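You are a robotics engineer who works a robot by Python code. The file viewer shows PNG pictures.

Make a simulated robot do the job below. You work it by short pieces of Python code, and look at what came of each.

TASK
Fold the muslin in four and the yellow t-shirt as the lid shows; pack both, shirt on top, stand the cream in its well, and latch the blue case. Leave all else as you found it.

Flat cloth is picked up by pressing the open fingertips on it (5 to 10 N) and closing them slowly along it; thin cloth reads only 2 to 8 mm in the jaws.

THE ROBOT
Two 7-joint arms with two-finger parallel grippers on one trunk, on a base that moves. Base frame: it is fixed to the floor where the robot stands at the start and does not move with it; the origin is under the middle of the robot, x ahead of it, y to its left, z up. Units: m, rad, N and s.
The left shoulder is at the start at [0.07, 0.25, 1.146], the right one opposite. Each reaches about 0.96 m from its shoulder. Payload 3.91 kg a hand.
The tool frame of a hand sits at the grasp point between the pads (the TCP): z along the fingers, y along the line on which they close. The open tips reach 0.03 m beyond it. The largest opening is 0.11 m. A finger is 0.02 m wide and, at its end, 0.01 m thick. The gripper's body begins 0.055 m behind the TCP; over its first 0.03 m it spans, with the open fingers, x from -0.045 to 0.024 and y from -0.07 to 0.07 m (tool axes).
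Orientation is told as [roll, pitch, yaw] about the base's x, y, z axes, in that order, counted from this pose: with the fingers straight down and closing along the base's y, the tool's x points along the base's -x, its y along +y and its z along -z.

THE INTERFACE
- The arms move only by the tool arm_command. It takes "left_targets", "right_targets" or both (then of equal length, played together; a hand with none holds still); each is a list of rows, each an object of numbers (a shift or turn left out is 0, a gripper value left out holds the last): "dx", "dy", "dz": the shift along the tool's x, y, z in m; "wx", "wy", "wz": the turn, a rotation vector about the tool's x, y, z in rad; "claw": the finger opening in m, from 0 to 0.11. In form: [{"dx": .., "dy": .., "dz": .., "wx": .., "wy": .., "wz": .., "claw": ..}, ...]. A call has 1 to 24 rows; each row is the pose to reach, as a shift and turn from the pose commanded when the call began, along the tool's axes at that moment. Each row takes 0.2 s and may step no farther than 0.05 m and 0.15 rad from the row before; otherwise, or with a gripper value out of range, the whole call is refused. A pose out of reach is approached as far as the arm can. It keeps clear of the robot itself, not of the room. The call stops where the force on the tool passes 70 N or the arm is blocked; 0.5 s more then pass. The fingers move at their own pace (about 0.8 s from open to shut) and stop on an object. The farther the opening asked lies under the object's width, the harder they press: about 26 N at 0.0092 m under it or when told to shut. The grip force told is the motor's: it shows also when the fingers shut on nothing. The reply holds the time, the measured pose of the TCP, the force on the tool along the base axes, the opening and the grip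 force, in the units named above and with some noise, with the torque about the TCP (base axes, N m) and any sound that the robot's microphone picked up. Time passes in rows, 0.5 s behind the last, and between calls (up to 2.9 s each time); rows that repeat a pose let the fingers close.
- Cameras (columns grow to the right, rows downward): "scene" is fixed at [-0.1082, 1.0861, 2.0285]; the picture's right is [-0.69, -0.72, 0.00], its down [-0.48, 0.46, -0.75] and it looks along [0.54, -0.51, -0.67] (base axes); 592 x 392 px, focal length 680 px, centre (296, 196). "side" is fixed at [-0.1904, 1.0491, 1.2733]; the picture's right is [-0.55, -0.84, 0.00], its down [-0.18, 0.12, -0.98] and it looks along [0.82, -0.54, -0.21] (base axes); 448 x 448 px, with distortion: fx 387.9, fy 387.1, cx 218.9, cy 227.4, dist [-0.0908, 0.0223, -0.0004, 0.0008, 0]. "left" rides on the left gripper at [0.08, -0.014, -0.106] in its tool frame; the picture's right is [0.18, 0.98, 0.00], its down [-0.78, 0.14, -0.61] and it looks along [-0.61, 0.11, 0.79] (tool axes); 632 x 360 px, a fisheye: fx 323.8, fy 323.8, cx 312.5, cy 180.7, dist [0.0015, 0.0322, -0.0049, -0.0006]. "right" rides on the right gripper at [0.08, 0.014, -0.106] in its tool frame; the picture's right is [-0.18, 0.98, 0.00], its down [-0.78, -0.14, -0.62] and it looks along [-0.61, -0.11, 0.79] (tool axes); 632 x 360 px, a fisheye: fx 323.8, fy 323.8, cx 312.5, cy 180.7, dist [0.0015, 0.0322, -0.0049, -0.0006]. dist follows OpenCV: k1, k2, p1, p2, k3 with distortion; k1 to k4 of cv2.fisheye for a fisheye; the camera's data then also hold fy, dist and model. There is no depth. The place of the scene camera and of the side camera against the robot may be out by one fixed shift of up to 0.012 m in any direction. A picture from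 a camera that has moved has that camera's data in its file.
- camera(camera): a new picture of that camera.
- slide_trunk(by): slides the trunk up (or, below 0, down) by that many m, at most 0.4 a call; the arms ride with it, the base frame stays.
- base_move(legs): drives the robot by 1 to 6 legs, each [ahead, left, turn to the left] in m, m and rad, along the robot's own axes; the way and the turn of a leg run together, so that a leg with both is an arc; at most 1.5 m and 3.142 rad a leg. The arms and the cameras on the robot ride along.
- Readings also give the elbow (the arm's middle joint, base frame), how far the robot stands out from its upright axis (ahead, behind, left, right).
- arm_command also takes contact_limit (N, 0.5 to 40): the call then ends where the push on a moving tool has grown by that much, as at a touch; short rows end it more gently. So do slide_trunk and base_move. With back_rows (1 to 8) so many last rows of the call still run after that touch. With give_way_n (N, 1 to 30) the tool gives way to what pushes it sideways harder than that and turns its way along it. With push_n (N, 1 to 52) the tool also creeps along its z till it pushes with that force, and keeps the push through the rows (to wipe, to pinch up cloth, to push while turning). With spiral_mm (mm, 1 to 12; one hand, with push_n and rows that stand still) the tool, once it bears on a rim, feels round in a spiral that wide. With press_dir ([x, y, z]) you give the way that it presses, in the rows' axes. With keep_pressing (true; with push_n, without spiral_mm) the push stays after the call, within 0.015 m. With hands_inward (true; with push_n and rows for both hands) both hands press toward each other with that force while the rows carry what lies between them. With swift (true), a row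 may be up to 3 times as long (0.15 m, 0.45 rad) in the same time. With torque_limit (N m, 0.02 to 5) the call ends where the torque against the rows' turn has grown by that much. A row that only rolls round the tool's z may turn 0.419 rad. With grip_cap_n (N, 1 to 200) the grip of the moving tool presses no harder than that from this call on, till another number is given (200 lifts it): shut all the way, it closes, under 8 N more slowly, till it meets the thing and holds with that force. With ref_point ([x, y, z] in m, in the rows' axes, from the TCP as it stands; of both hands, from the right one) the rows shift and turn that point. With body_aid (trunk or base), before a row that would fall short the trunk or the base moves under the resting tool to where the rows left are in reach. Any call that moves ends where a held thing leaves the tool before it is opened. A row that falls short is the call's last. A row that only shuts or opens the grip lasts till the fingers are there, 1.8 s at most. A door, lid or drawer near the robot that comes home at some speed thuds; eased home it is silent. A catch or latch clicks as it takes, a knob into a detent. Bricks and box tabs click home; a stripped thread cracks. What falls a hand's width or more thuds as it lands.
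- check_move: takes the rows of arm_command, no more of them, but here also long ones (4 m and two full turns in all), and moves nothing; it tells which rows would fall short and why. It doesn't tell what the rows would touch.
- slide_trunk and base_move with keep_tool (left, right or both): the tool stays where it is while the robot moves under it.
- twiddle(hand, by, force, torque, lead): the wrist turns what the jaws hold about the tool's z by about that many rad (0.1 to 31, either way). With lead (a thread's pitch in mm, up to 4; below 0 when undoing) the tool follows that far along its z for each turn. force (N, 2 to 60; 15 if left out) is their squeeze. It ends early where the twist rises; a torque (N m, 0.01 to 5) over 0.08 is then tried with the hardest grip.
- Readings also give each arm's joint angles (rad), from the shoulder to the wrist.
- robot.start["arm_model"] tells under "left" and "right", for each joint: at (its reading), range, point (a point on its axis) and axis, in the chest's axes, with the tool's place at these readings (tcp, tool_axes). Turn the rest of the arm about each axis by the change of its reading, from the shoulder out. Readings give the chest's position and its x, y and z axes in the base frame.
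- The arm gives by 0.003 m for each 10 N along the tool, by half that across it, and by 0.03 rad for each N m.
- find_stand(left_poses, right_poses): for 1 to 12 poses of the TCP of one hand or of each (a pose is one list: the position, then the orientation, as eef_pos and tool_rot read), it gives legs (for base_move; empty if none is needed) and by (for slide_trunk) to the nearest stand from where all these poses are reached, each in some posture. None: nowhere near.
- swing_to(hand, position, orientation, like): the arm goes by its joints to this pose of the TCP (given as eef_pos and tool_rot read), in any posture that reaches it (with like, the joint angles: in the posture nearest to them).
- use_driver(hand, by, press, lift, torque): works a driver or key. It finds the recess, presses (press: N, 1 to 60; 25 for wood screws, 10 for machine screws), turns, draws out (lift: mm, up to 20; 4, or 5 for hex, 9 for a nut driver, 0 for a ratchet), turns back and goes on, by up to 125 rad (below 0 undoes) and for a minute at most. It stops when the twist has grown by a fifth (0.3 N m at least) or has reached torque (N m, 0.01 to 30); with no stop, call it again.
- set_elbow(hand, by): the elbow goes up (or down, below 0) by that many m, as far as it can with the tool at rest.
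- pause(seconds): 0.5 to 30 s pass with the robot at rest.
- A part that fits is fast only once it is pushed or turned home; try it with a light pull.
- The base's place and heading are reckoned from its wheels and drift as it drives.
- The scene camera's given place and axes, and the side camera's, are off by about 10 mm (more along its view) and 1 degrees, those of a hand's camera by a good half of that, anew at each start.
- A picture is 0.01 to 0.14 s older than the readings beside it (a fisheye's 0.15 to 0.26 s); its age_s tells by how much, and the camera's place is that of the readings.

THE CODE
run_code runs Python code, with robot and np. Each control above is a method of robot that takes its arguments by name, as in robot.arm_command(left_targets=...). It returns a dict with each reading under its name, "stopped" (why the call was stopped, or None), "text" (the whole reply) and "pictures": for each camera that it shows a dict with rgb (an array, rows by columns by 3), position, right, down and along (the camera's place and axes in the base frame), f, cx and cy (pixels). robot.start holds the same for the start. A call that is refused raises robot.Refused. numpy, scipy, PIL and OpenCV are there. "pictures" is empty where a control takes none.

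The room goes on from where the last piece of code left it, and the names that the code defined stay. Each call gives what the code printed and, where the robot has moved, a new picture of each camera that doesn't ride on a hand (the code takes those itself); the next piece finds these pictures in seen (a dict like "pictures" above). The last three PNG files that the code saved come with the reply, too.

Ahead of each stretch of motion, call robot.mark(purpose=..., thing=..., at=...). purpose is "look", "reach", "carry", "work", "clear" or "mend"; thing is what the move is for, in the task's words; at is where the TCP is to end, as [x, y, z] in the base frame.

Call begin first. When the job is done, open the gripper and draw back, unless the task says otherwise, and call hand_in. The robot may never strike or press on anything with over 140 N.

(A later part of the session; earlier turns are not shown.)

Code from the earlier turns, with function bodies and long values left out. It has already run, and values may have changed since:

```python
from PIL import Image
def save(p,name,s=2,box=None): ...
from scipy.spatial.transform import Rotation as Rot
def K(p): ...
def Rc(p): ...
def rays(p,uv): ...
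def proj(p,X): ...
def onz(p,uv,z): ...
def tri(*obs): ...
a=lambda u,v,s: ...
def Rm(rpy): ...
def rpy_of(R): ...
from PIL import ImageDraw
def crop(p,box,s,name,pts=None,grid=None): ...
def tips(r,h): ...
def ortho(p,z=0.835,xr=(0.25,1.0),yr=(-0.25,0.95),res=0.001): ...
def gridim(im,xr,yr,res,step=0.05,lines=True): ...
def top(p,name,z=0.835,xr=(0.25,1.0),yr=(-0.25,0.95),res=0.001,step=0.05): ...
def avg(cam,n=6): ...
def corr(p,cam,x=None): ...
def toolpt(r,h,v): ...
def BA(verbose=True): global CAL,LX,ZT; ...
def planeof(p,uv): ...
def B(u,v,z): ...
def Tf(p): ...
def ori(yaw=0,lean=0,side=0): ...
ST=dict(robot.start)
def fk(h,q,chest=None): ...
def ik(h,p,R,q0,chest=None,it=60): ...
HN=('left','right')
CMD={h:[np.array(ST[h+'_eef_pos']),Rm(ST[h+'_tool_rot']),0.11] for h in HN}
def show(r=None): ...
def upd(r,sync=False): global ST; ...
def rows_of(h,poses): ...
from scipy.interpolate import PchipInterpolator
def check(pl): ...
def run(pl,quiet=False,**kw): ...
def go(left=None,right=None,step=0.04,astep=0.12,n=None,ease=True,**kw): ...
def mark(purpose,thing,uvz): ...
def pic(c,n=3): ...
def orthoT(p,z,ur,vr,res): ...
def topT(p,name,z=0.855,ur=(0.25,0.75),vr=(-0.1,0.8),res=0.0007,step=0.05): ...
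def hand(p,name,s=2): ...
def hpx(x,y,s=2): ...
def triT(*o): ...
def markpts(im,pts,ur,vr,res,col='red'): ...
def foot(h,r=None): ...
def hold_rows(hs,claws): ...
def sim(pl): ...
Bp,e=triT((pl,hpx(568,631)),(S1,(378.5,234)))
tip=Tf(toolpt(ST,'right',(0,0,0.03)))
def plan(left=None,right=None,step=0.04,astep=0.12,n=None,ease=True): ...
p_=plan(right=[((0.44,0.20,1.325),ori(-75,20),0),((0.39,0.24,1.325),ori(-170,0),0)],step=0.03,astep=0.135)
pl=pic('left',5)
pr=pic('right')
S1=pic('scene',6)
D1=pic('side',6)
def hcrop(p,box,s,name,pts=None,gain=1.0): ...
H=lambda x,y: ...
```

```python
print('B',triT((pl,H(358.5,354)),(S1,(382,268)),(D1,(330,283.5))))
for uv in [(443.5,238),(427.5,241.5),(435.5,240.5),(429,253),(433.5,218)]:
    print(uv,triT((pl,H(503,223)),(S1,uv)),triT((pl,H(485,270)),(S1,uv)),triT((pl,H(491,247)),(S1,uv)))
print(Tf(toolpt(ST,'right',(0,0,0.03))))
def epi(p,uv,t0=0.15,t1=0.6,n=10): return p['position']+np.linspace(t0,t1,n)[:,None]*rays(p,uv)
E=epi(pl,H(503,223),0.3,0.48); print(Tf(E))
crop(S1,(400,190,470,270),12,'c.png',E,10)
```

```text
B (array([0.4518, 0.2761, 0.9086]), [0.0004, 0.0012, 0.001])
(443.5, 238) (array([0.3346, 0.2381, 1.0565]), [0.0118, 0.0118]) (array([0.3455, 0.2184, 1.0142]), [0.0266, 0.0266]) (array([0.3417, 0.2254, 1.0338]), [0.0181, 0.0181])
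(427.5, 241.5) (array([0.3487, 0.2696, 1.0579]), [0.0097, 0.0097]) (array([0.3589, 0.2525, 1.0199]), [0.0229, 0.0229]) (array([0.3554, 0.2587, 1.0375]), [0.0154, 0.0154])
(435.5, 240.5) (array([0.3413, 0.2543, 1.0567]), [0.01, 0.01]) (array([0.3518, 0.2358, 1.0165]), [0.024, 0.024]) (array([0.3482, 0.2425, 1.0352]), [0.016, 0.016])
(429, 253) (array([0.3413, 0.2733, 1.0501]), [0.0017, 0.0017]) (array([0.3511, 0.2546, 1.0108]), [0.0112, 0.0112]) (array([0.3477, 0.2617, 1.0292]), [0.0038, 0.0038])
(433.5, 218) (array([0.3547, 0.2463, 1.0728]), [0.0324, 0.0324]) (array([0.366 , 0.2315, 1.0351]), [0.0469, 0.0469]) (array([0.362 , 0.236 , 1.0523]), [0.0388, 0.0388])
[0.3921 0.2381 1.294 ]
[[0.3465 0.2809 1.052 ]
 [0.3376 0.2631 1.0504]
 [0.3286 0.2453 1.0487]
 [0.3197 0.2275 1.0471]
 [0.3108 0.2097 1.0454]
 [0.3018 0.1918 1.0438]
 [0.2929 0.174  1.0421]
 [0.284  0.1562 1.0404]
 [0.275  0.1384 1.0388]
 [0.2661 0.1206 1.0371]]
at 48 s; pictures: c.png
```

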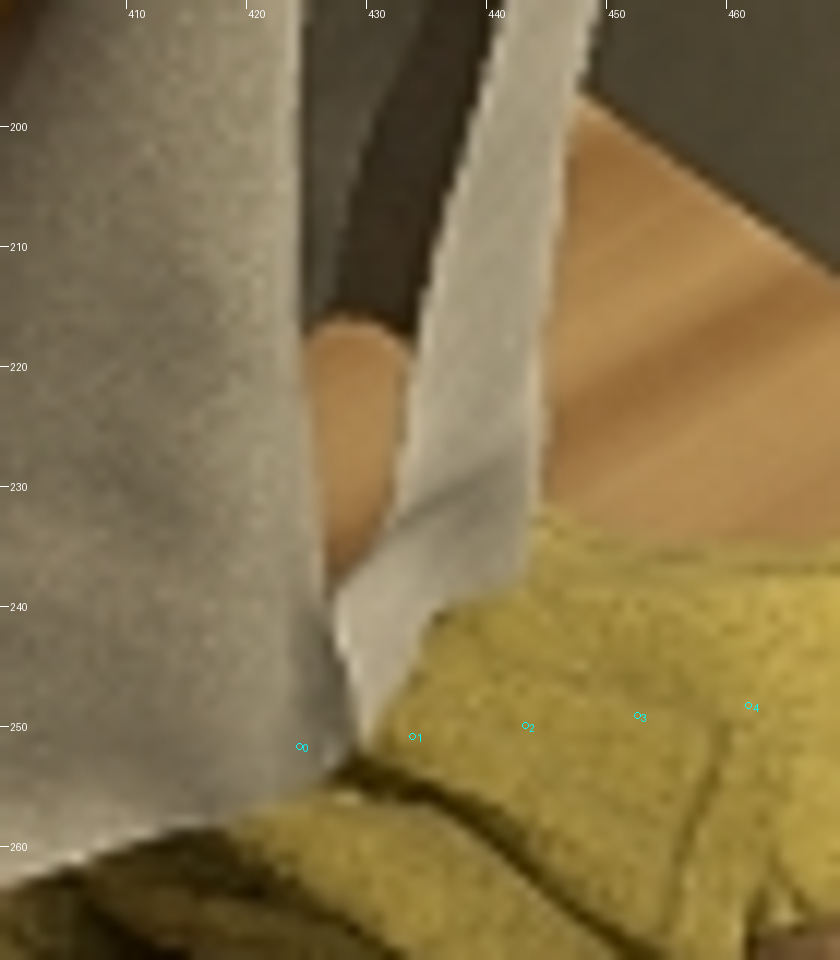

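```python
BOX={'bin':([0.333,0.877,1.015],[0.578,1.02,1.106]),'wall':([0.06,1.008,0],[1.0,1.2,2.5]),'shelf':([0.505,0.2,1.49],[0.9,1.1,1.53]),'table':([0.30,-0.07,0.81],[0.9,1.1,0.851]),
     'back':([0.885,-1.5,0],[1.2,1.2,2.5]),'lid':([0.84,0.655,0.92],[0.89,0.945,1.2])}
def bd(p,b):
    lo,hi=map(np.array,b); return np.linalg.norm(np.maximum(np.maximum(lo-p,p-hi),0),axis=-1)
def spheres(h,q,chest=None):
    t,R,pts,axs=fk(h,q,chest); s,e,w=pts[1],pts[3],pts[5]
    out=[(s+(e-s)*f,0.055,'upper') for f in np.linspace(0.3,0.9,5)]+[(e,0.072,'elbow')]+[(e+(w-e)*f,0.052,'fore') for f in np.linspace(0.15,0.9,8)]+[(w,0.058,'wrist'),(t+R@[0,0,-0.125],0.045,'neck'),(t+R@[0.085,0,-0.112],0.026,'cam')]
    out+=[(t+R@[-0.005,y,-0.08],0.035,'body') for y in(-0.04,0,0.04)]
    return [(Tf(p),r,n) for p,r,n in out]
def clear(h,q,chest=None):
    sp=spheres(h,q,chest); res={}
    for k,b in BOX.items():
        d=[(float(bd(p,b)-r),n) for p,r,n in sp]; res[k]=min(d)
    return res
def sim(pl,q0=None,chest=None):
    Q={}
    for h,ps in pl.items():
        q=np.array(ST[h+'_joint angles'] if q0 is None else q0[h]); worst={}; err=0
        for p,R,c in ps:
            q,e=ik(h,p,R,q,chest); err=max(err,e)
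            for k,v in clear(h,q,chest).items(): worst[k]=min(worst.get(k,(9,'')),v)
        print(h,'elbow end',Tf(fk(h,q,chest)[2][3]).round(3),'q',q.round(2),'err',round(err,4),{k:(round(v[0],3),v[1]) for k,v in worst.items() if v[0]<0.06}); Q[h]=q
    return Q
print(clear('left',ST['left_joint angles']))
p_=plan(left=[((0.38,0.41,1.07),ori(-90,0,-62),0.04),((0.322,0.365,1.078),ori(-90,0,-72),0.034),((0.325,0.285,1.068),None,None)],step=0.03)
check(p_);sim(p_)
```

```text
{'bin': (0.04665405278731974, 'elbow'), 'wall': (0.08057378845801817, 'elbow'), 'shelf': (0.23806471814551522, 'wrist'), 'table': (0.2024248192284375, 'cam'), 'back': (0.3253825368963509, 'body'), 'lid': (0.30929894662744667, 'wrist')}
check: every row is in reach
left elbow end [0.287 0.824 1.213] q [ 1.84  0.87 -1.94  2.43  2.09 -0.09 -0.54] err 0.0 {'bin': (0.04, 'elbow'), 'wall': (0.037, 'elbow')}
at 48 s; pictures: scene, side
```

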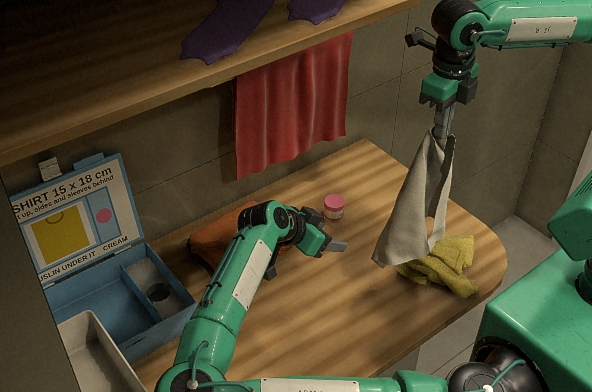

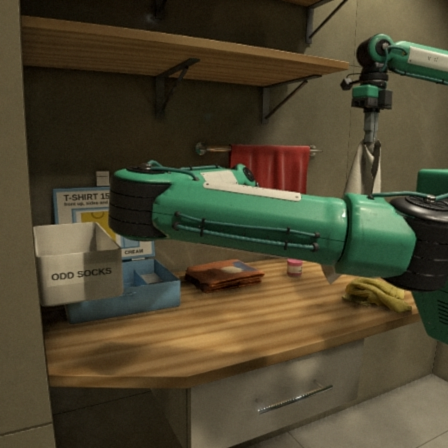

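```python
mark('reach','muslin',(0.33,0.28,1.075))
p_=plan(left=[((0.39,0.40,1.09),ori(-90,0,-58),0.04),((0.328,0.35,1.10),ori(-90,0,-64),0.034)],step=0.03)
sim(p_); run(p_)
pl=pic('left',5);S1=pic('scene',6)
hcrop(pl,(200,100,480,360),4,'a.png',[B(0.341,0.274,1.05)],gain=1.3)
crop(S1,(380,170,480,290),8,'c.png',None,10)
```

```text
left elbow end [0.221 0.875 1.193] q [ 1.82  1.09 -1.71  2.44  2.19 -0.48 -0.54] err 0.0002 {'bin': (0.049, 'elbow'), 'wall': (0.051, 'elbow')}
  | left joints allow a turn about the tool's z of: [2.618, -4.189]
t 49.9 stopped None
  left uvz [0.3265 0.3498 1.1006] rpyT [ -0.3 -63.9 -90. ] w 0.0352 g 0.0 F [-1.2, 0.8, 0.3] elb [0.219 0.875 1.196] q [1.84, 1.09, -1.72, 2.45, 2.19, -0.48, -0.53]
  right uvz [0.3927 0.2377 1.3238] rpyT [  -0.1   -0.5 -169.7] w 0.0022 g 26.4 F [0.2, 0.2, -0.4] elb [ 0.252 -0.101  1.454] q [2.54, 0.39, -1.79, 1.64, -0.67, 1.7, 1.04]
at 50 s; pictures: scene, side, a.png, c.png
```

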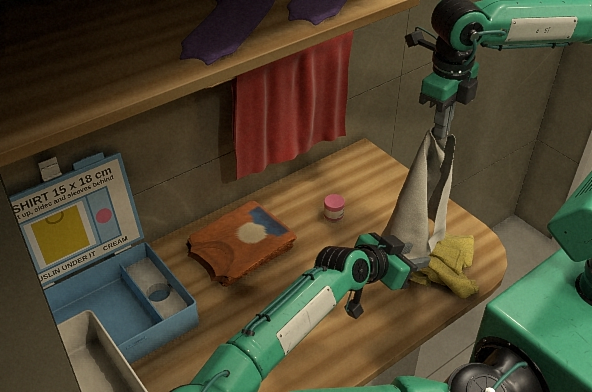

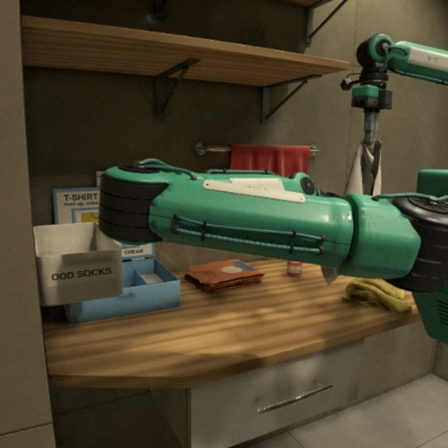

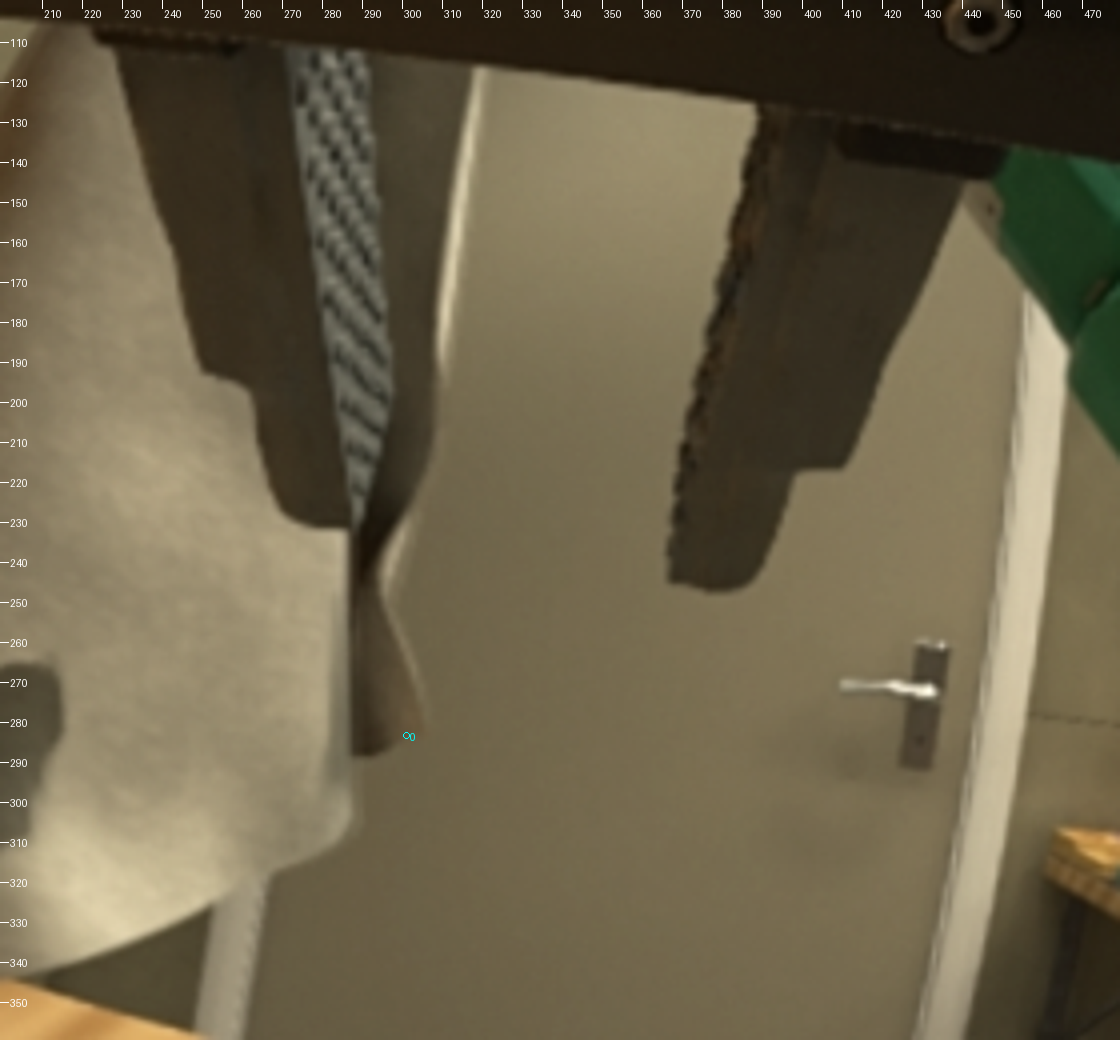

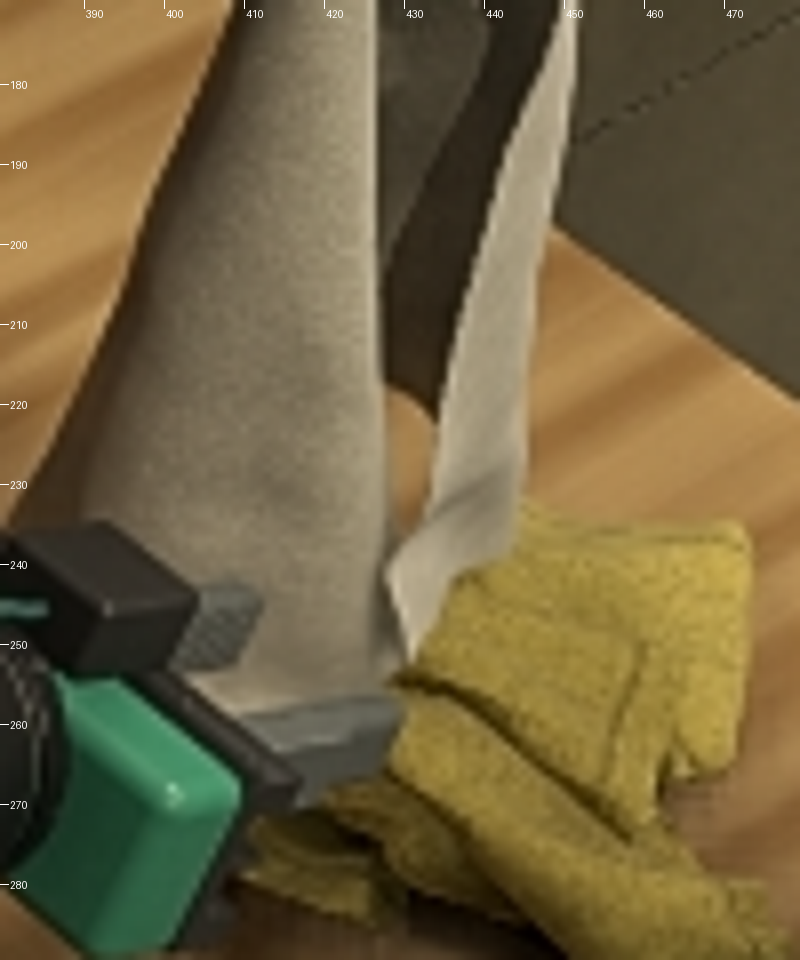

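```python
print('tip',triT((pl,H(306,282)),(S1,(430.8,252.5))))
print('edge',triT((pl,H(294,245)),(S1,(427.7,241))))
def onv(p,uv,v):
    d=Tf(rays(p,uv)); o=Tf(p['position']); return o+d*((v-o[1])/d[:,1])[:,None]
for v in (0.29,0.27,0.25): print(v,onv(pl,[H(287,260),H(287,300),H(294,245),H(308,200),H(306,282)],v).round(4).tolist())
print('finger inner corners seen',[ (631-x,359-y) for x,y in proj(pl,[toolpt(ST,'left',(x,y*ST['left_width']/2,0.03)) for y in(1,-1) for x in(.01,-.01)]).round(1)])
```

```text
tip (array([0.3381, 0.2717, 1.051 ]), [0.0002, 0.0002])
edge (array([0.3502, 0.2717, 1.0731]), [0.0003, 0.0003])
0.29 [[0.3496, 0.29, 1.0639], [0.3456, 0.29, 1.0408], [0.3471, 0.29, 1.0732], [0.3437, 0.29, 1.1005], [0.3366, 0.29, 1.0533]]
0.27 [[0.3529, 0.27, 1.0626], [0.3485, 0.27, 1.037], [0.3502, 0.27, 1.073], [0.3464, 0.27, 1.1032], [0.3385, 0.27, 1.0509]]
0.25 [[0.3562, 0.25, 1.0614], [0.3513, 0.25, 1.0333], [0.3532, 0.25, 1.0727], [0.3491, 0.25, 1.1058], [0.3404, 0.25, 1.0485]]
finger inner corners seen [(np.float64(290.7), np.float64(234.2)), (np.float64(300.1), np.float64(199.5)), (np.float64(366.2), np.float64(246.6)), (np.float64(370.5), np.float64(210.4))]
at 50 s; pictures: none, as the robot has not moved
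```

```python
p_=plan(left=[((0.331,0.325,1.07),ori(-90,0,-69),0.034),((0.332,0.30,1.065),ori(-90,0,-70),0.034),((0.332,0.275,1.066),None,0.034)],step=0.014)
sim(p_); run(p_)
pl=pic('left',5);S1=pic('scene',6)
hcrop(pl,(200,100,480,360),4,'a.png',None,gain=1.3)
crop(S1,(380,170,480,290),8,'c.png',None,10)
```

```text
left elbow end [0.298 0.81  1.225] q [ 1.88  0.82 -1.95  2.4   1.98 -0.1  -0.39] err 0.0 {'bin': (0.035, 'elbow')}
  | left joints allow a turn about the tool's z of: [2.793, -4.189]
t 52.4 stopped None
  left uvz [0.332  0.2745 1.066 ] rpyT [ -0.  -69.8 -90. ] w 0.0352 g 0.0 F [-1.5, 0.9, 0.3] elb [0.299 0.807 1.238] q [1.92, 0.8, -1.99, 2.42, 1.94, -0.07, -0.35]
  right uvz [0.3927 0.2369 1.3237] rpyT [  -0.1   -0.5 -169.7] w 0.0022 g 25.6 F [0.1, 0.0, -0.1] elb [ 0.252 -0.102  1.455] q [2.54, 0.39, -1.79, 1.64, -0.67, 1.7, 1.04]
at 53 s; pictures: scene, side, a.png, c.png
```

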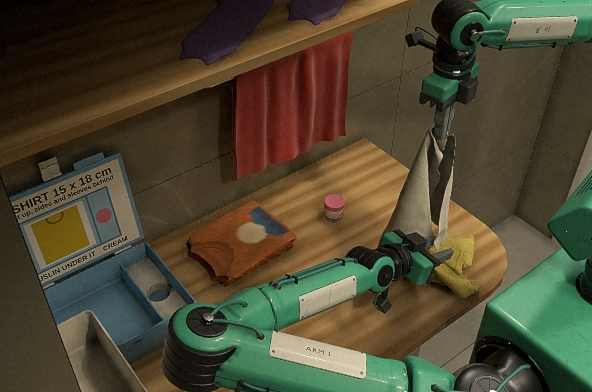

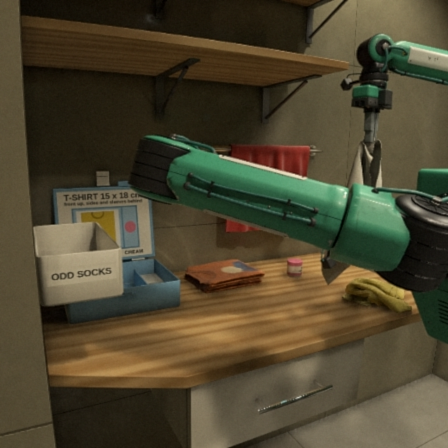

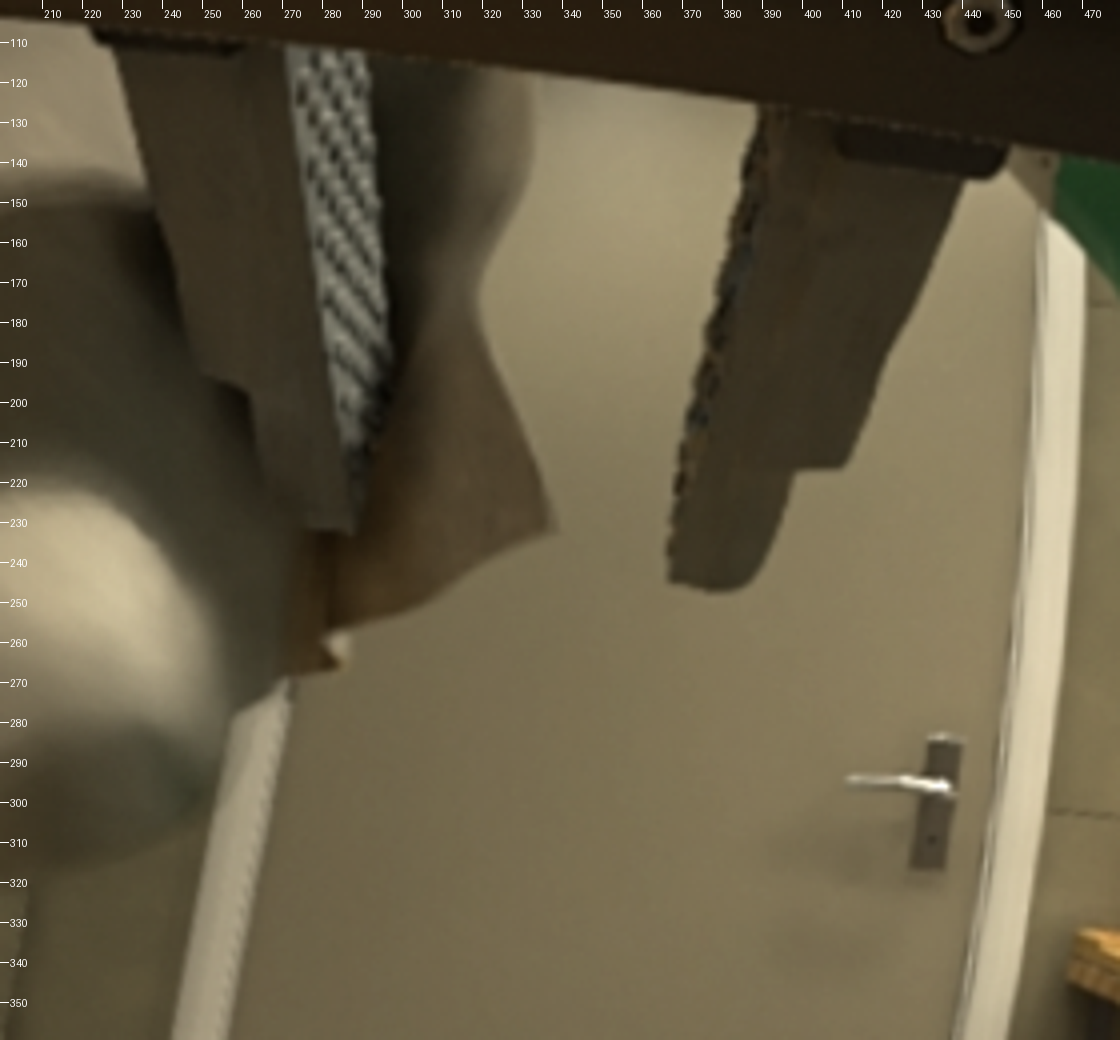

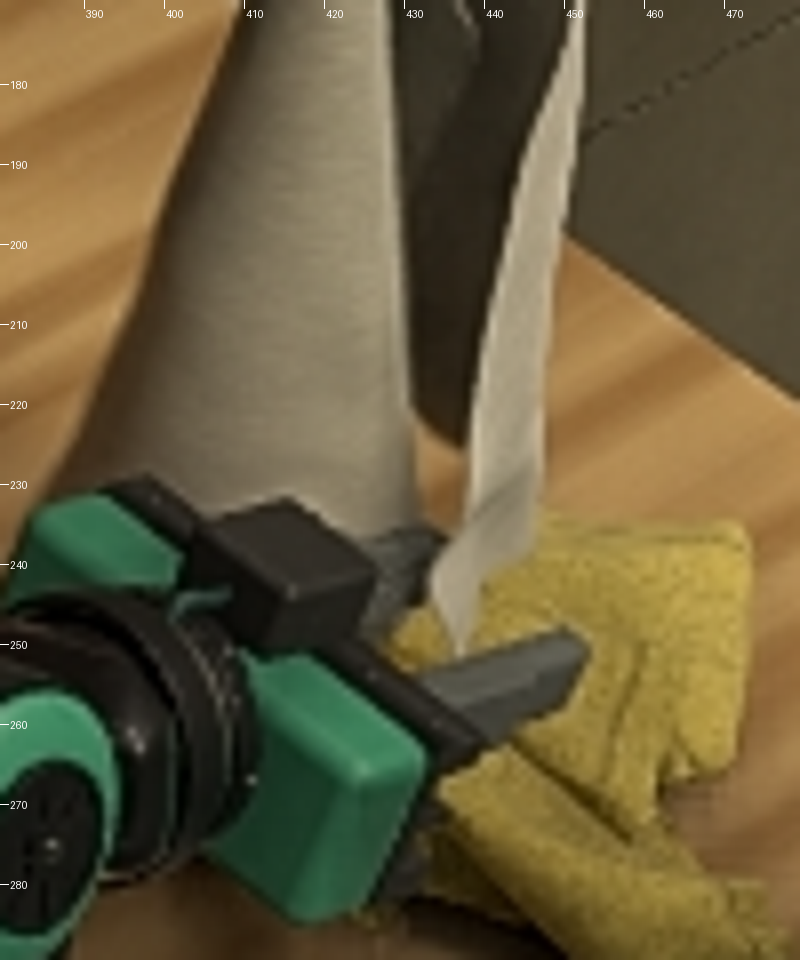

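```python
def totool(h,X): return Rm(ST[h+'_tool_rot']).T@(np.array(X)-ST[h+'_eef_pos'])
for o in [((pl,H(339,233)),(S1,(437,251.5))),((pl,H(319,175)),(S1,(433.3,241)))]:
    X,e=tri(*o); print(Tf(X),e,totool('left',X))
go(left=[((0.332,0.271,1.066),None,0.018),((0.333,0.270,1.066),None,0.0)],n=4,ease=False)
pl=pic('left',3); hcrop(pl,(200,100,480,360),3,'a.png',None,gain=1.3)
```

```text
[0.3294 0.2605 1.0507] [0.0026, 0.0026] [ 0.0095 -0.0026  0.0184]
[0.3414 0.2635 1.0737] [0.0018, 0.0018] [-0.011   0.0095  0.0077]
  | left joints allow a turn about the tool's z of: [2.967, -4.189]
t 56.8 stopped None
  left uvz [0.3319 0.2696 1.0665] rpyT [ -0.5 -70.  -89.6] w 0.0018 g 19.4 F [-1.5, 0.9, 0.4] elb [0.303 0.8   1.246] q [1.94, 0.78, -2.02, 2.41, 1.94, -0.04, -0.33]
  right uvz [0.3925 0.2373 1.3237] rpyT [  -0.1   -0.5 -169.7] w 0.0022 g 25.7 F [0.0, 0.0, -0.3] elb [ 0.252 -0.102  1.455] q [2.54, 0.39, -1.79, 1.64, -0.67, 1.7, 1.04]
at 57 s; pictures: scene, side, a.png
```

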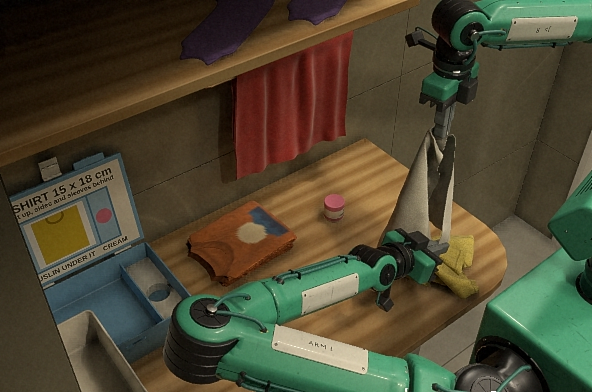

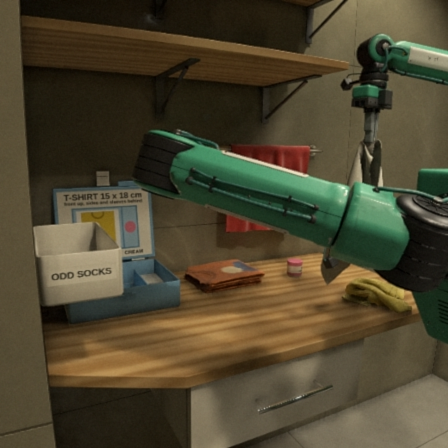

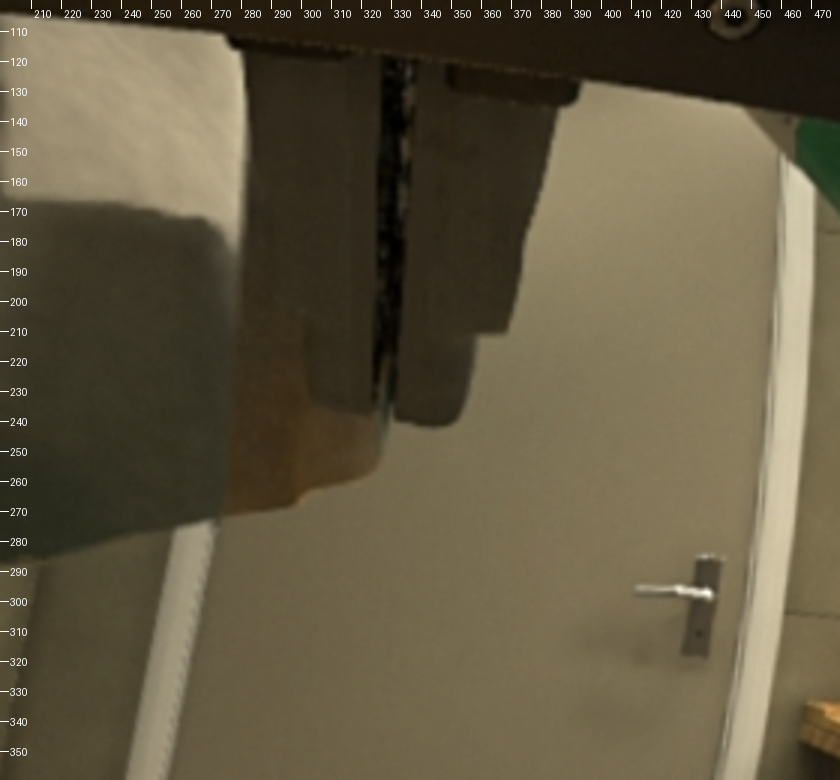

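```python
def tcp_for(tip,R): return tuple(np.array(tip)-Tf(R@[0,0,0.03]))
def W(tip,R,c=None): return (tcp_for(tip,R),R,c)
def tipT(h): return Tf(toolpt(ST,h,(0,0,0.03)))
def tipdist(pl): return np.array([np.linalg.norm(a_[0]+a_[1]@[0,0,.03]-b_[0]-b_[1]@[0,0,.03]) for a_,b_ in zip(pl['left'],pl['right'])]).round(3)
print(tipT('left'),tipT('right'))
p_=plan(right=[W((0.37,0.25,1.28),ori(-205,0,5)),W((0.34,0.275,1.245),ori(-238,0,10)),W((0.31,0.30,1.20),ori(-262,0,15))],
        left=[W((0.335,0.36,1.09),ori(-90,0,-55)),W((0.325,0.475,1.14),ori(-90,0,-35)),W((0.31,0.545,1.20),ori(-90,0,-15))],step=0.03)
print(tipdist(p_)); check(p_); Q=sim(p_)
save_cmd={h:list(CMD[h]) for h in HN}
for h in HN: CMD[h]=list(p_[h][-1])
p2=plan(right=[W((0.28,0.30,1.15),ori(-262,0,15)),W((0.285,0.30,1.08),ori(-262,0,15)),W((0.45,0.30,0.95),ori(-268,0,15)),W((0.62,0.30,0.865),ori(-275,0,15))],
        left=[W((0.28,0.545,1.15),ori(-90,0,-15)),W((0.285,0.545,1.08),ori(-90,0,-15)),W((0.45,0.545,0.95),ori(-90,0,-10)),W((0.62,0.545,0.865),ori(-90,0,-10))],step=0.03)
sim(p2,Q)
CMD.update(save_cmd)
```

```text
[0.3318 0.2414 1.0562] [0.3922 0.2373 1.2937]
[0.242 0.238 0.234 0.229 0.225 0.222 0.222 0.222 0.223 0.225 0.228 0.231
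 0.235 0.239 0.245]
check: every row is in reach
left elbow end [0.14  0.894 1.261] q [ 2.34  1.2  -1.59  2.17  2.35 -1.73 -0.45] err 0.0 {'bin': (0.055, 'elbow'), 'wall': (0.031, 'elbow')}
right elbow end [ 0.157 -0.08   1.511] q [ 2.84  0.32 -2.12  2.03 -0.32  1.02  2.53] err 0.0002 {'shelf': (0.037, 'cam')}
left elbow end [0.327 0.791 1.173] q [ 1.68  0.75 -1.91  1.46  1.83 -1.21 -0.94] err 0.0 {'bin': (0.032, 'elbow'), 'wall': (0.02, 'elbow')}
right elbow end [0.404 0.03  1.291] q [ 1.98  0.04 -2.49  1.33 -0.53  0.74  2.31] err 0.0 {}
at 57 s; pictures: scene, side
```

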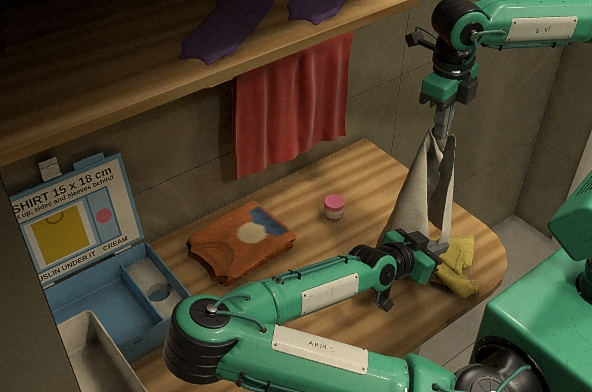

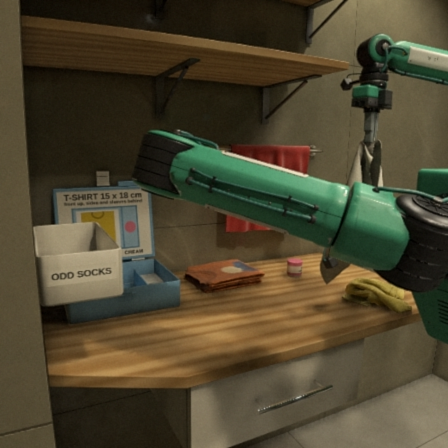

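```python
mark('work','muslin',(0.31,0.30,1.23))
p_=plan(right=[W((0.37,0.25,1.28),ori(-210,0,5)),W((0.34,0.275,1.245),ori(-248,0,10)),W((0.31,0.30,1.20),ori(-280,0,15))],
        left=[W((0.335,0.36,1.09),ori(-90,0,-55)),W((0.325,0.475,1.14),ori(-90,0,-32)),W((0.31,0.545,1.20),ori(-90,0,-8))],step=0.03)
print(tipdist(p_)); c=check(p_); Q=sim(p_)
if 'every row is in reach' in c['text']: run(p_)
pl=pic('left');pr=pic('right');S1=pic('scene',4)
hand(pl,'a.png');hand(pr,'b.png');crop(S1,(250,120,520,392),4,'c.png',None,10)
```

```text
[0.243 0.239 0.236 0.232 0.228 0.225 0.222 0.222 0.222 0.223 0.224 0.226
 0.229 0.232 0.235 0.238 0.241 0.245]
check: every row is in reach
left elbow end [0.153 0.883 1.282] q [ 2.37  1.13 -1.62  2.17  2.32 -1.78 -0.41] err 0.0 {'bin': (0.055, 'elbow'), 'wall': (0.035, 'elbow')}
right elbow end [ 0.135 -0.065  1.521] q [ 2.9   0.28 -2.19  2.03 -0.23  1.    2.75] err 0.0002 {'shelf': (0.036, 'cam')}
  | left joints allow a turn about the tool's z of: [2.793, -3.491] / right joints allow a turn about the tool's z of: [0.349, -6.283]
t 61.4 stopped None
  left uvz [0.3087 0.5495 1.2303] rpyT [  0.   -8.2 -89.8] w 0.0018 g 19.6 F [-0.2, -0.3, -0.2] elb [0.15  0.883 1.284] q [2.4, 1.13, -1.64, 2.18, 2.34, -1.78, -0.4]
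  right uvz [0.3116 0.29   1.2284] rpyT [  3.  -14.8  79.8] w 0.0022 g 25.9 F [0.0, 0.2, -0.1] elb [ 0.165 -0.089  1.505] q [2.82, 0.35, -2.09, 2.04, -0.36, 1.03, 2.88]
at 62 s; pictures: scene, side, a.png, b.png, c.png
```

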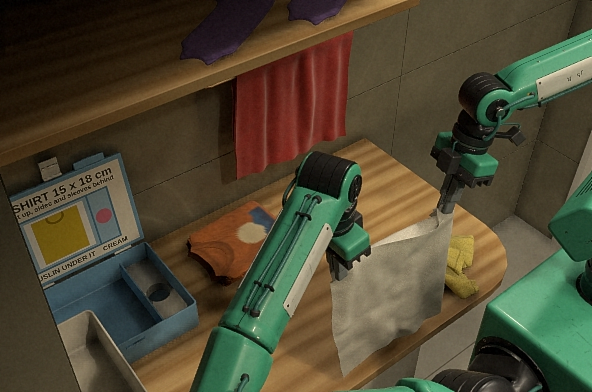

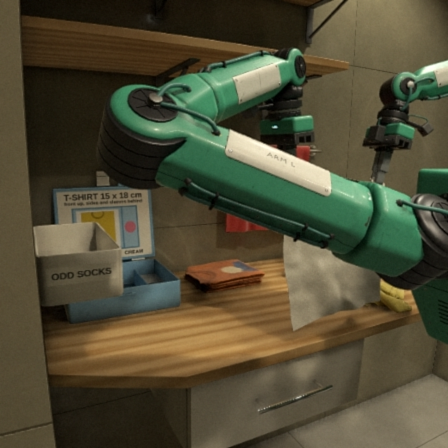

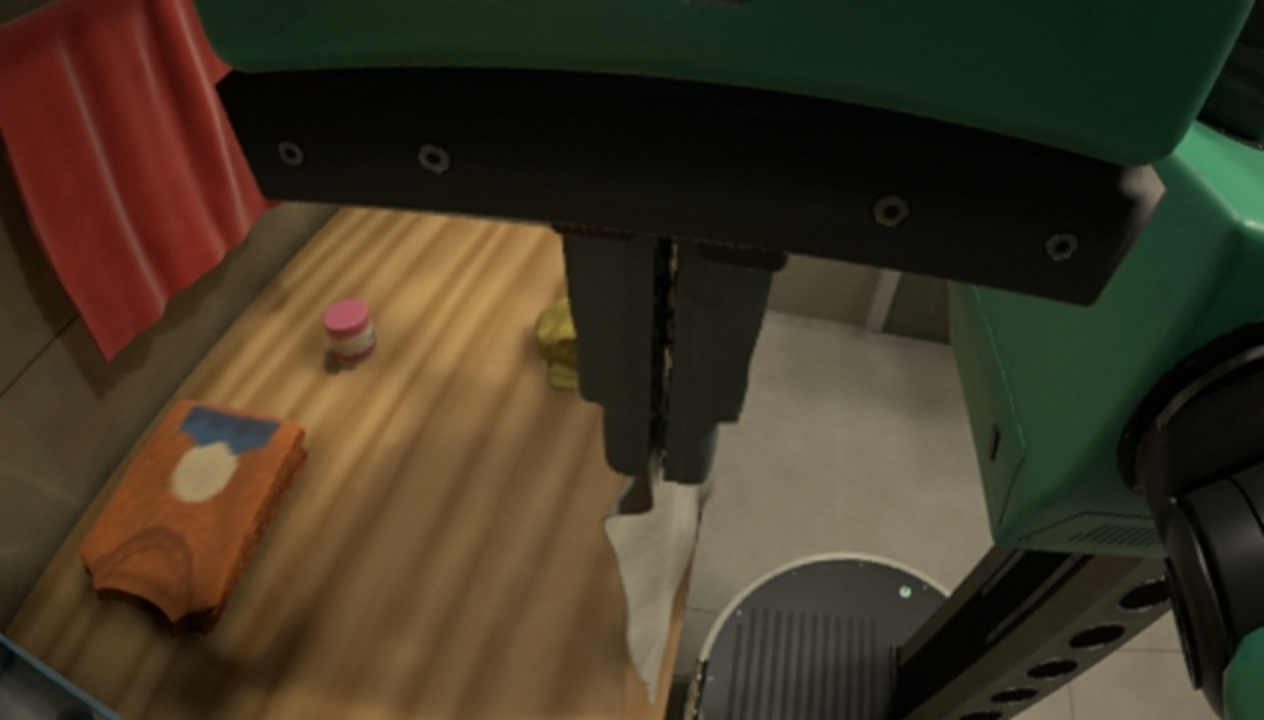

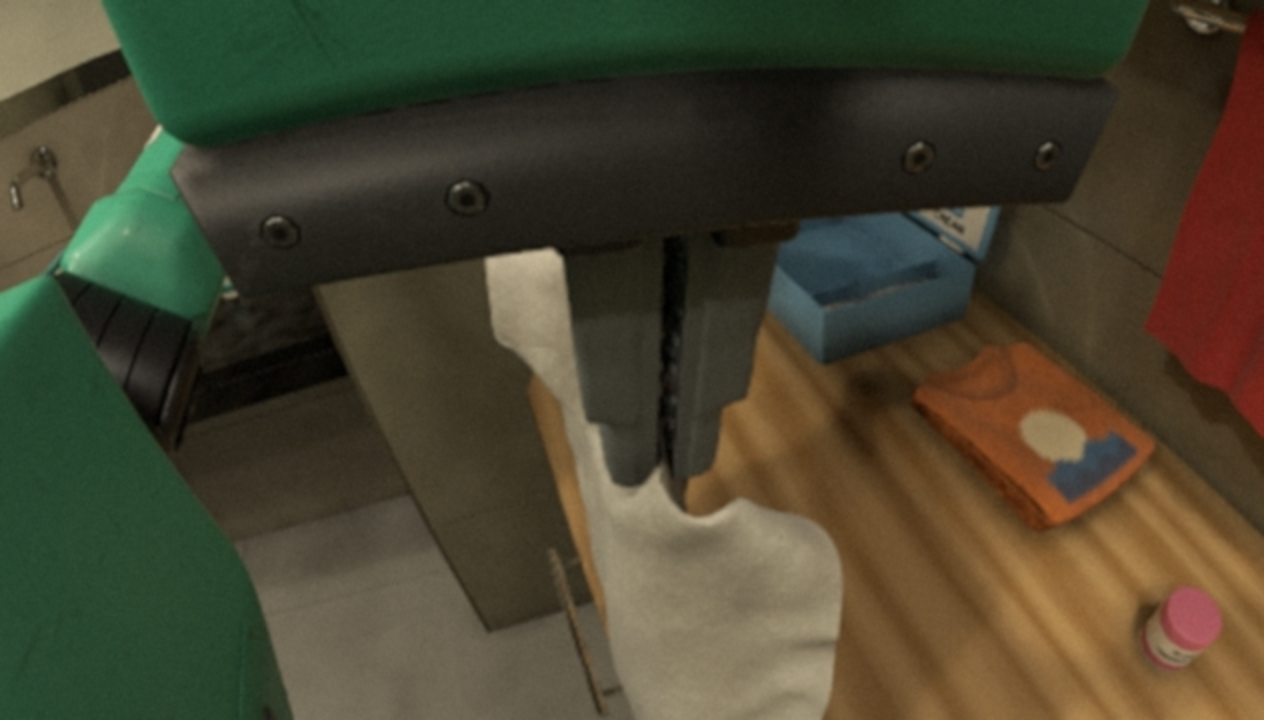

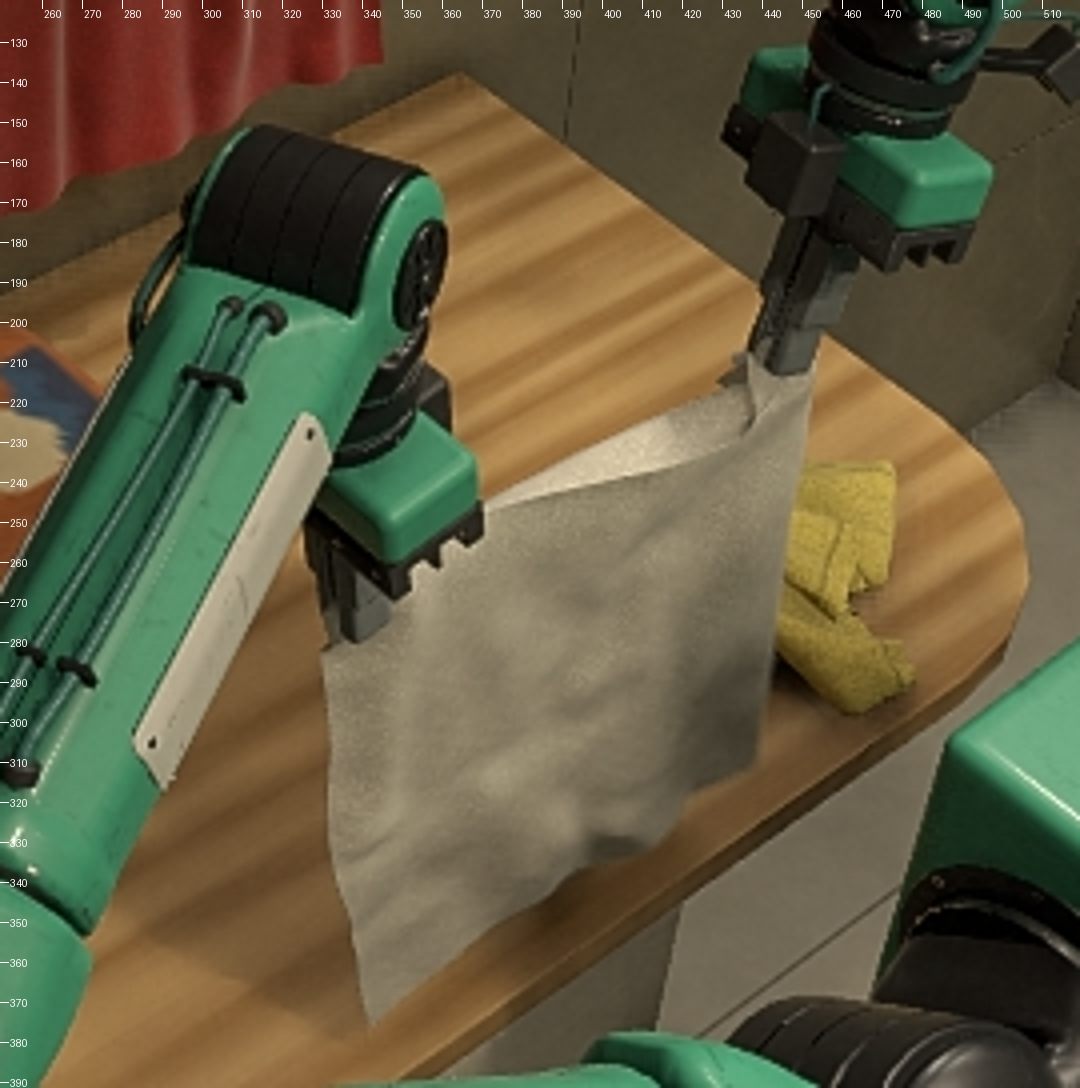

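```python
S1=pic('scene',5);D1=pic('side',5);pr=pic('right',4);pl=pic('left',4)
def onu(p,uv,u):
    d=Tf(rays(p,uv)); o=Tf(p['position']); return o+d*((u-o[0])/d[:,0])[:,None]
print('B',triT((S1,(342,376)),(D1,(293,330.5))))
print('R',triT((S1,(438,311)),(D1,(379.5,300.5))))
print(onu(S1,[(342,376),(395,337),(410,332),(420,319),(438,311),(329.5,282)],0.31))
crop(D1,(270,130,420,340),5,'a.png',None,10); hand(pr,'b.png'); crop(S1,(390,190,470,350),6,'c.png',None,10)
```

```text
B (array([0.3097, 0.5148, 0.8835]), [0.0019, 0.0019])
R (array([0.2874, 0.2726, 0.9181]), [0.003, 0.003])
[[0.31   0.5171 0.885 ]
 [0.31   0.3742 0.8908]
 [0.31   0.3272 0.8688]
 [0.31   0.3017 0.8922]
 [0.31   0.2431 0.8732]
 [0.31   0.5655 1.1972]]
at 63 s; pictures: a.png, b.png, c.png
```

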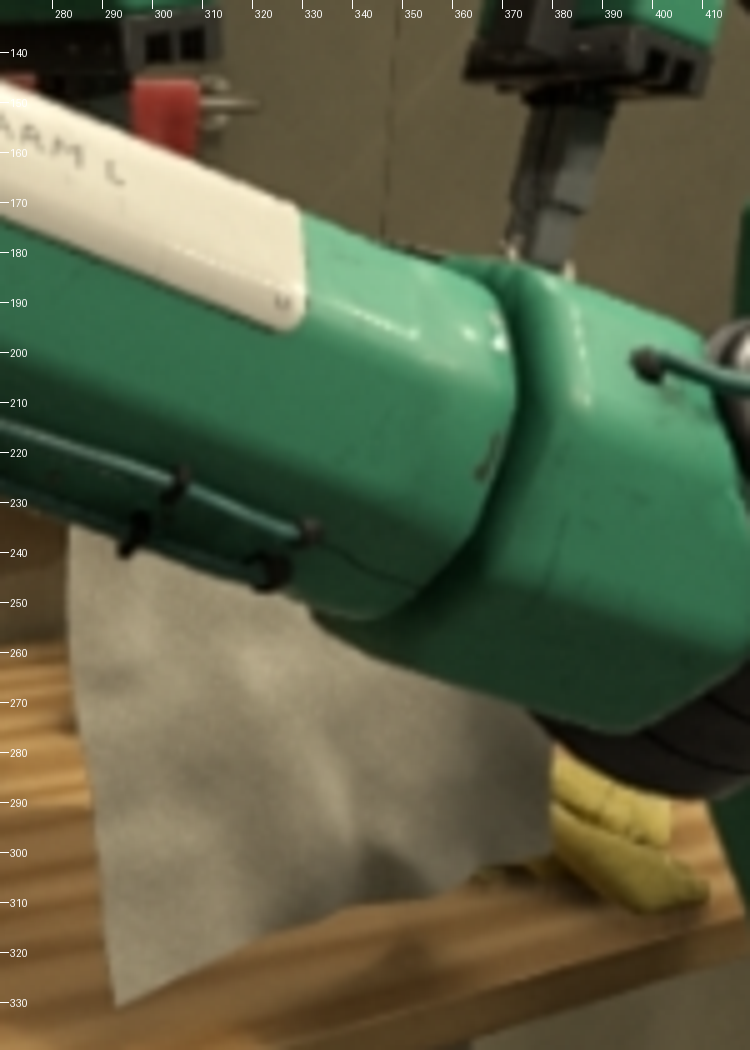

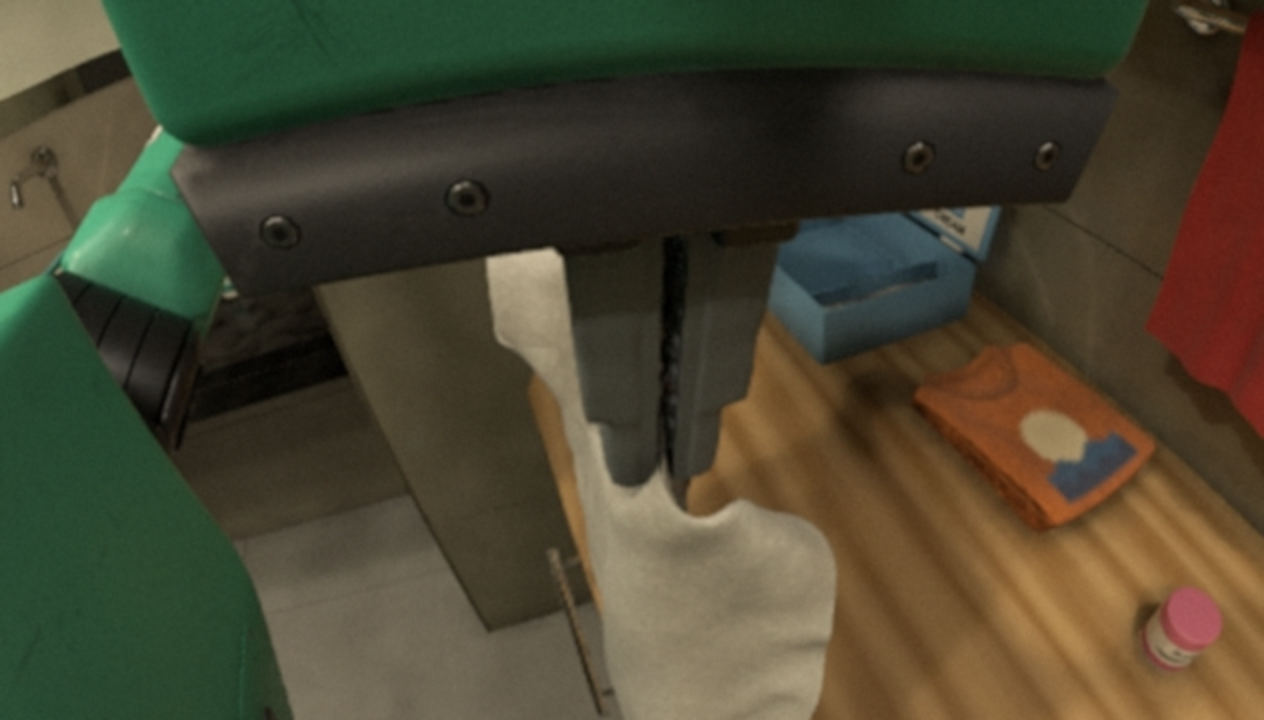

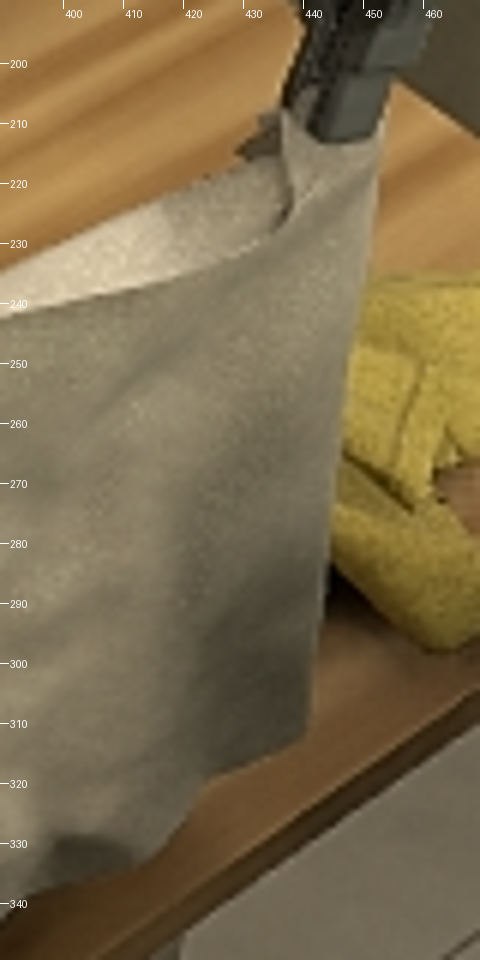

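```python
def lay(yaws):
    pts=[(0.258,0.285,1.175),(0.252,0.28,1.11),(0.31,0.325,1.075),(0.44,0.352,0.975),(0.56,0.36,0.895),(0.632,0.36,0.866)]
    return plan(right=[W(p,ori(y,0,s)) for p,y,s in zip(pts,yaws,[15,15,15,12,8,5])],
        left=[W((p[0],p[1]+0.25,p[2]),ori(-90,0,s)) for p,s in zip(pts,[-4,-2,-2,-5,-8,-8])],step=0.028)
p_=lay([-278,-278,-284,-294,-300,-302]); print(len(p_['left'])); c=check(p_); Q=sim(p_)
```

```text
24
check: every row is in reach
left elbow end [0.313 0.806 1.175] q [ 1.69  0.8  -1.94  1.38  1.84 -1.25 -1.07] err 0.0 {'bin': (0.028, 'elbow'), 'wall': (0.032, 'elbow')}
right elbow end [0.397 0.125 1.274] q [ 1.95 -0.2  -2.55  1.08 -0.5   0.93  2.86] err 0.0002 {}
at 63 s; pictures: scene, side
```

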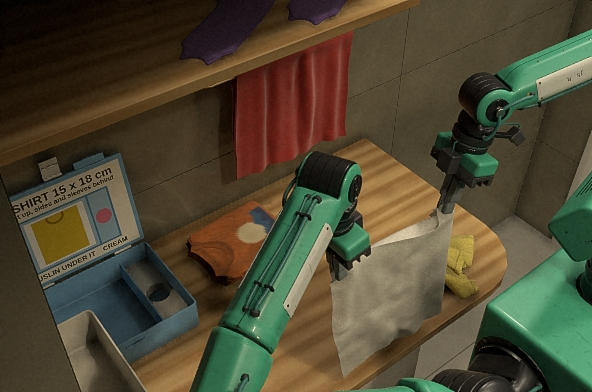

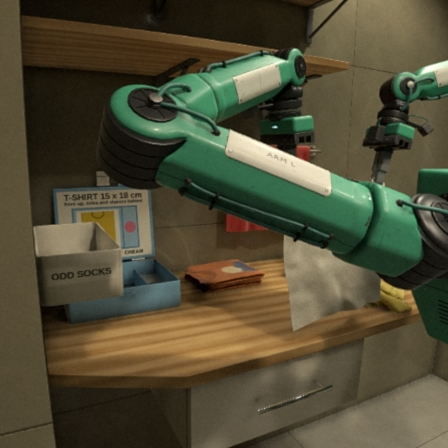

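```python
mark('work','muslin',(0.632,0.36,0.896))
k=17
run({h:p_[h][:k] for h in HN})
print(clear('left',ST['left_joint angles'])); rest={h:p_[h][k:] for h in HN}; sim(rest)
pl=pic('left');pr=pic('right');S1=pic('scene',4)
hand(pl,'a.png');hand(pr,'b.png');crop(S1,(220,150,500,392),4,'c.png',None,10)
```

```text
| left joints allow a turn about the tool's z of: [2.094, -3.84] / right joints allow a turn about the tool's z of: [0.175, -6.283]
t 67.8 stopped None
  left uvz [0.5031 0.6105 0.9596] rpyT [  0.1  -6.6 -90.1] w 0.0018 g 19.5 F [-0.1, -0.1, 0.0] elb [0.224 0.872 1.206] q [1.9, 1.07, -1.98, 1.89, 1.77, -1.34, -0.81]
  right uvz [0.5031 0.3505 0.9571] rpyT [ 4.9 -8.6 62.5] w 0.0022 g 26.0 F [-0.6, 0.1, 0.4] elb [0.336 0.097 1.396] q [2.3, -0.13, -2.5, 1.66, -0.39, 0.65, 2.88]
{'bin': (0.06245330015618144, 'fore'), 'wall': (0.06259296140829669, 'elbow'), 'shelf': (0.2815658935980396, 'wrist'), 'table': (0.15559552810553492, 'body'), 'back': (0.3109047086825719, 'body'), 'lid': (0.26863535760778845, 'body')}
left elbow end [0.314 0.806 1.177] q [ 1.71  0.8  -1.96  1.38  1.85 -1.24 -1.07] err 0.0 {'bin': (0.029, 'elbow')}
right elbow end [0.398 0.125 1.275] q [ 1.95 -0.2  -2.55  1.09 -0.5   0.93  2.86] err 0.0002 {}
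at 68 s; pictures: scene, side, a.png, b.png, c.png
```

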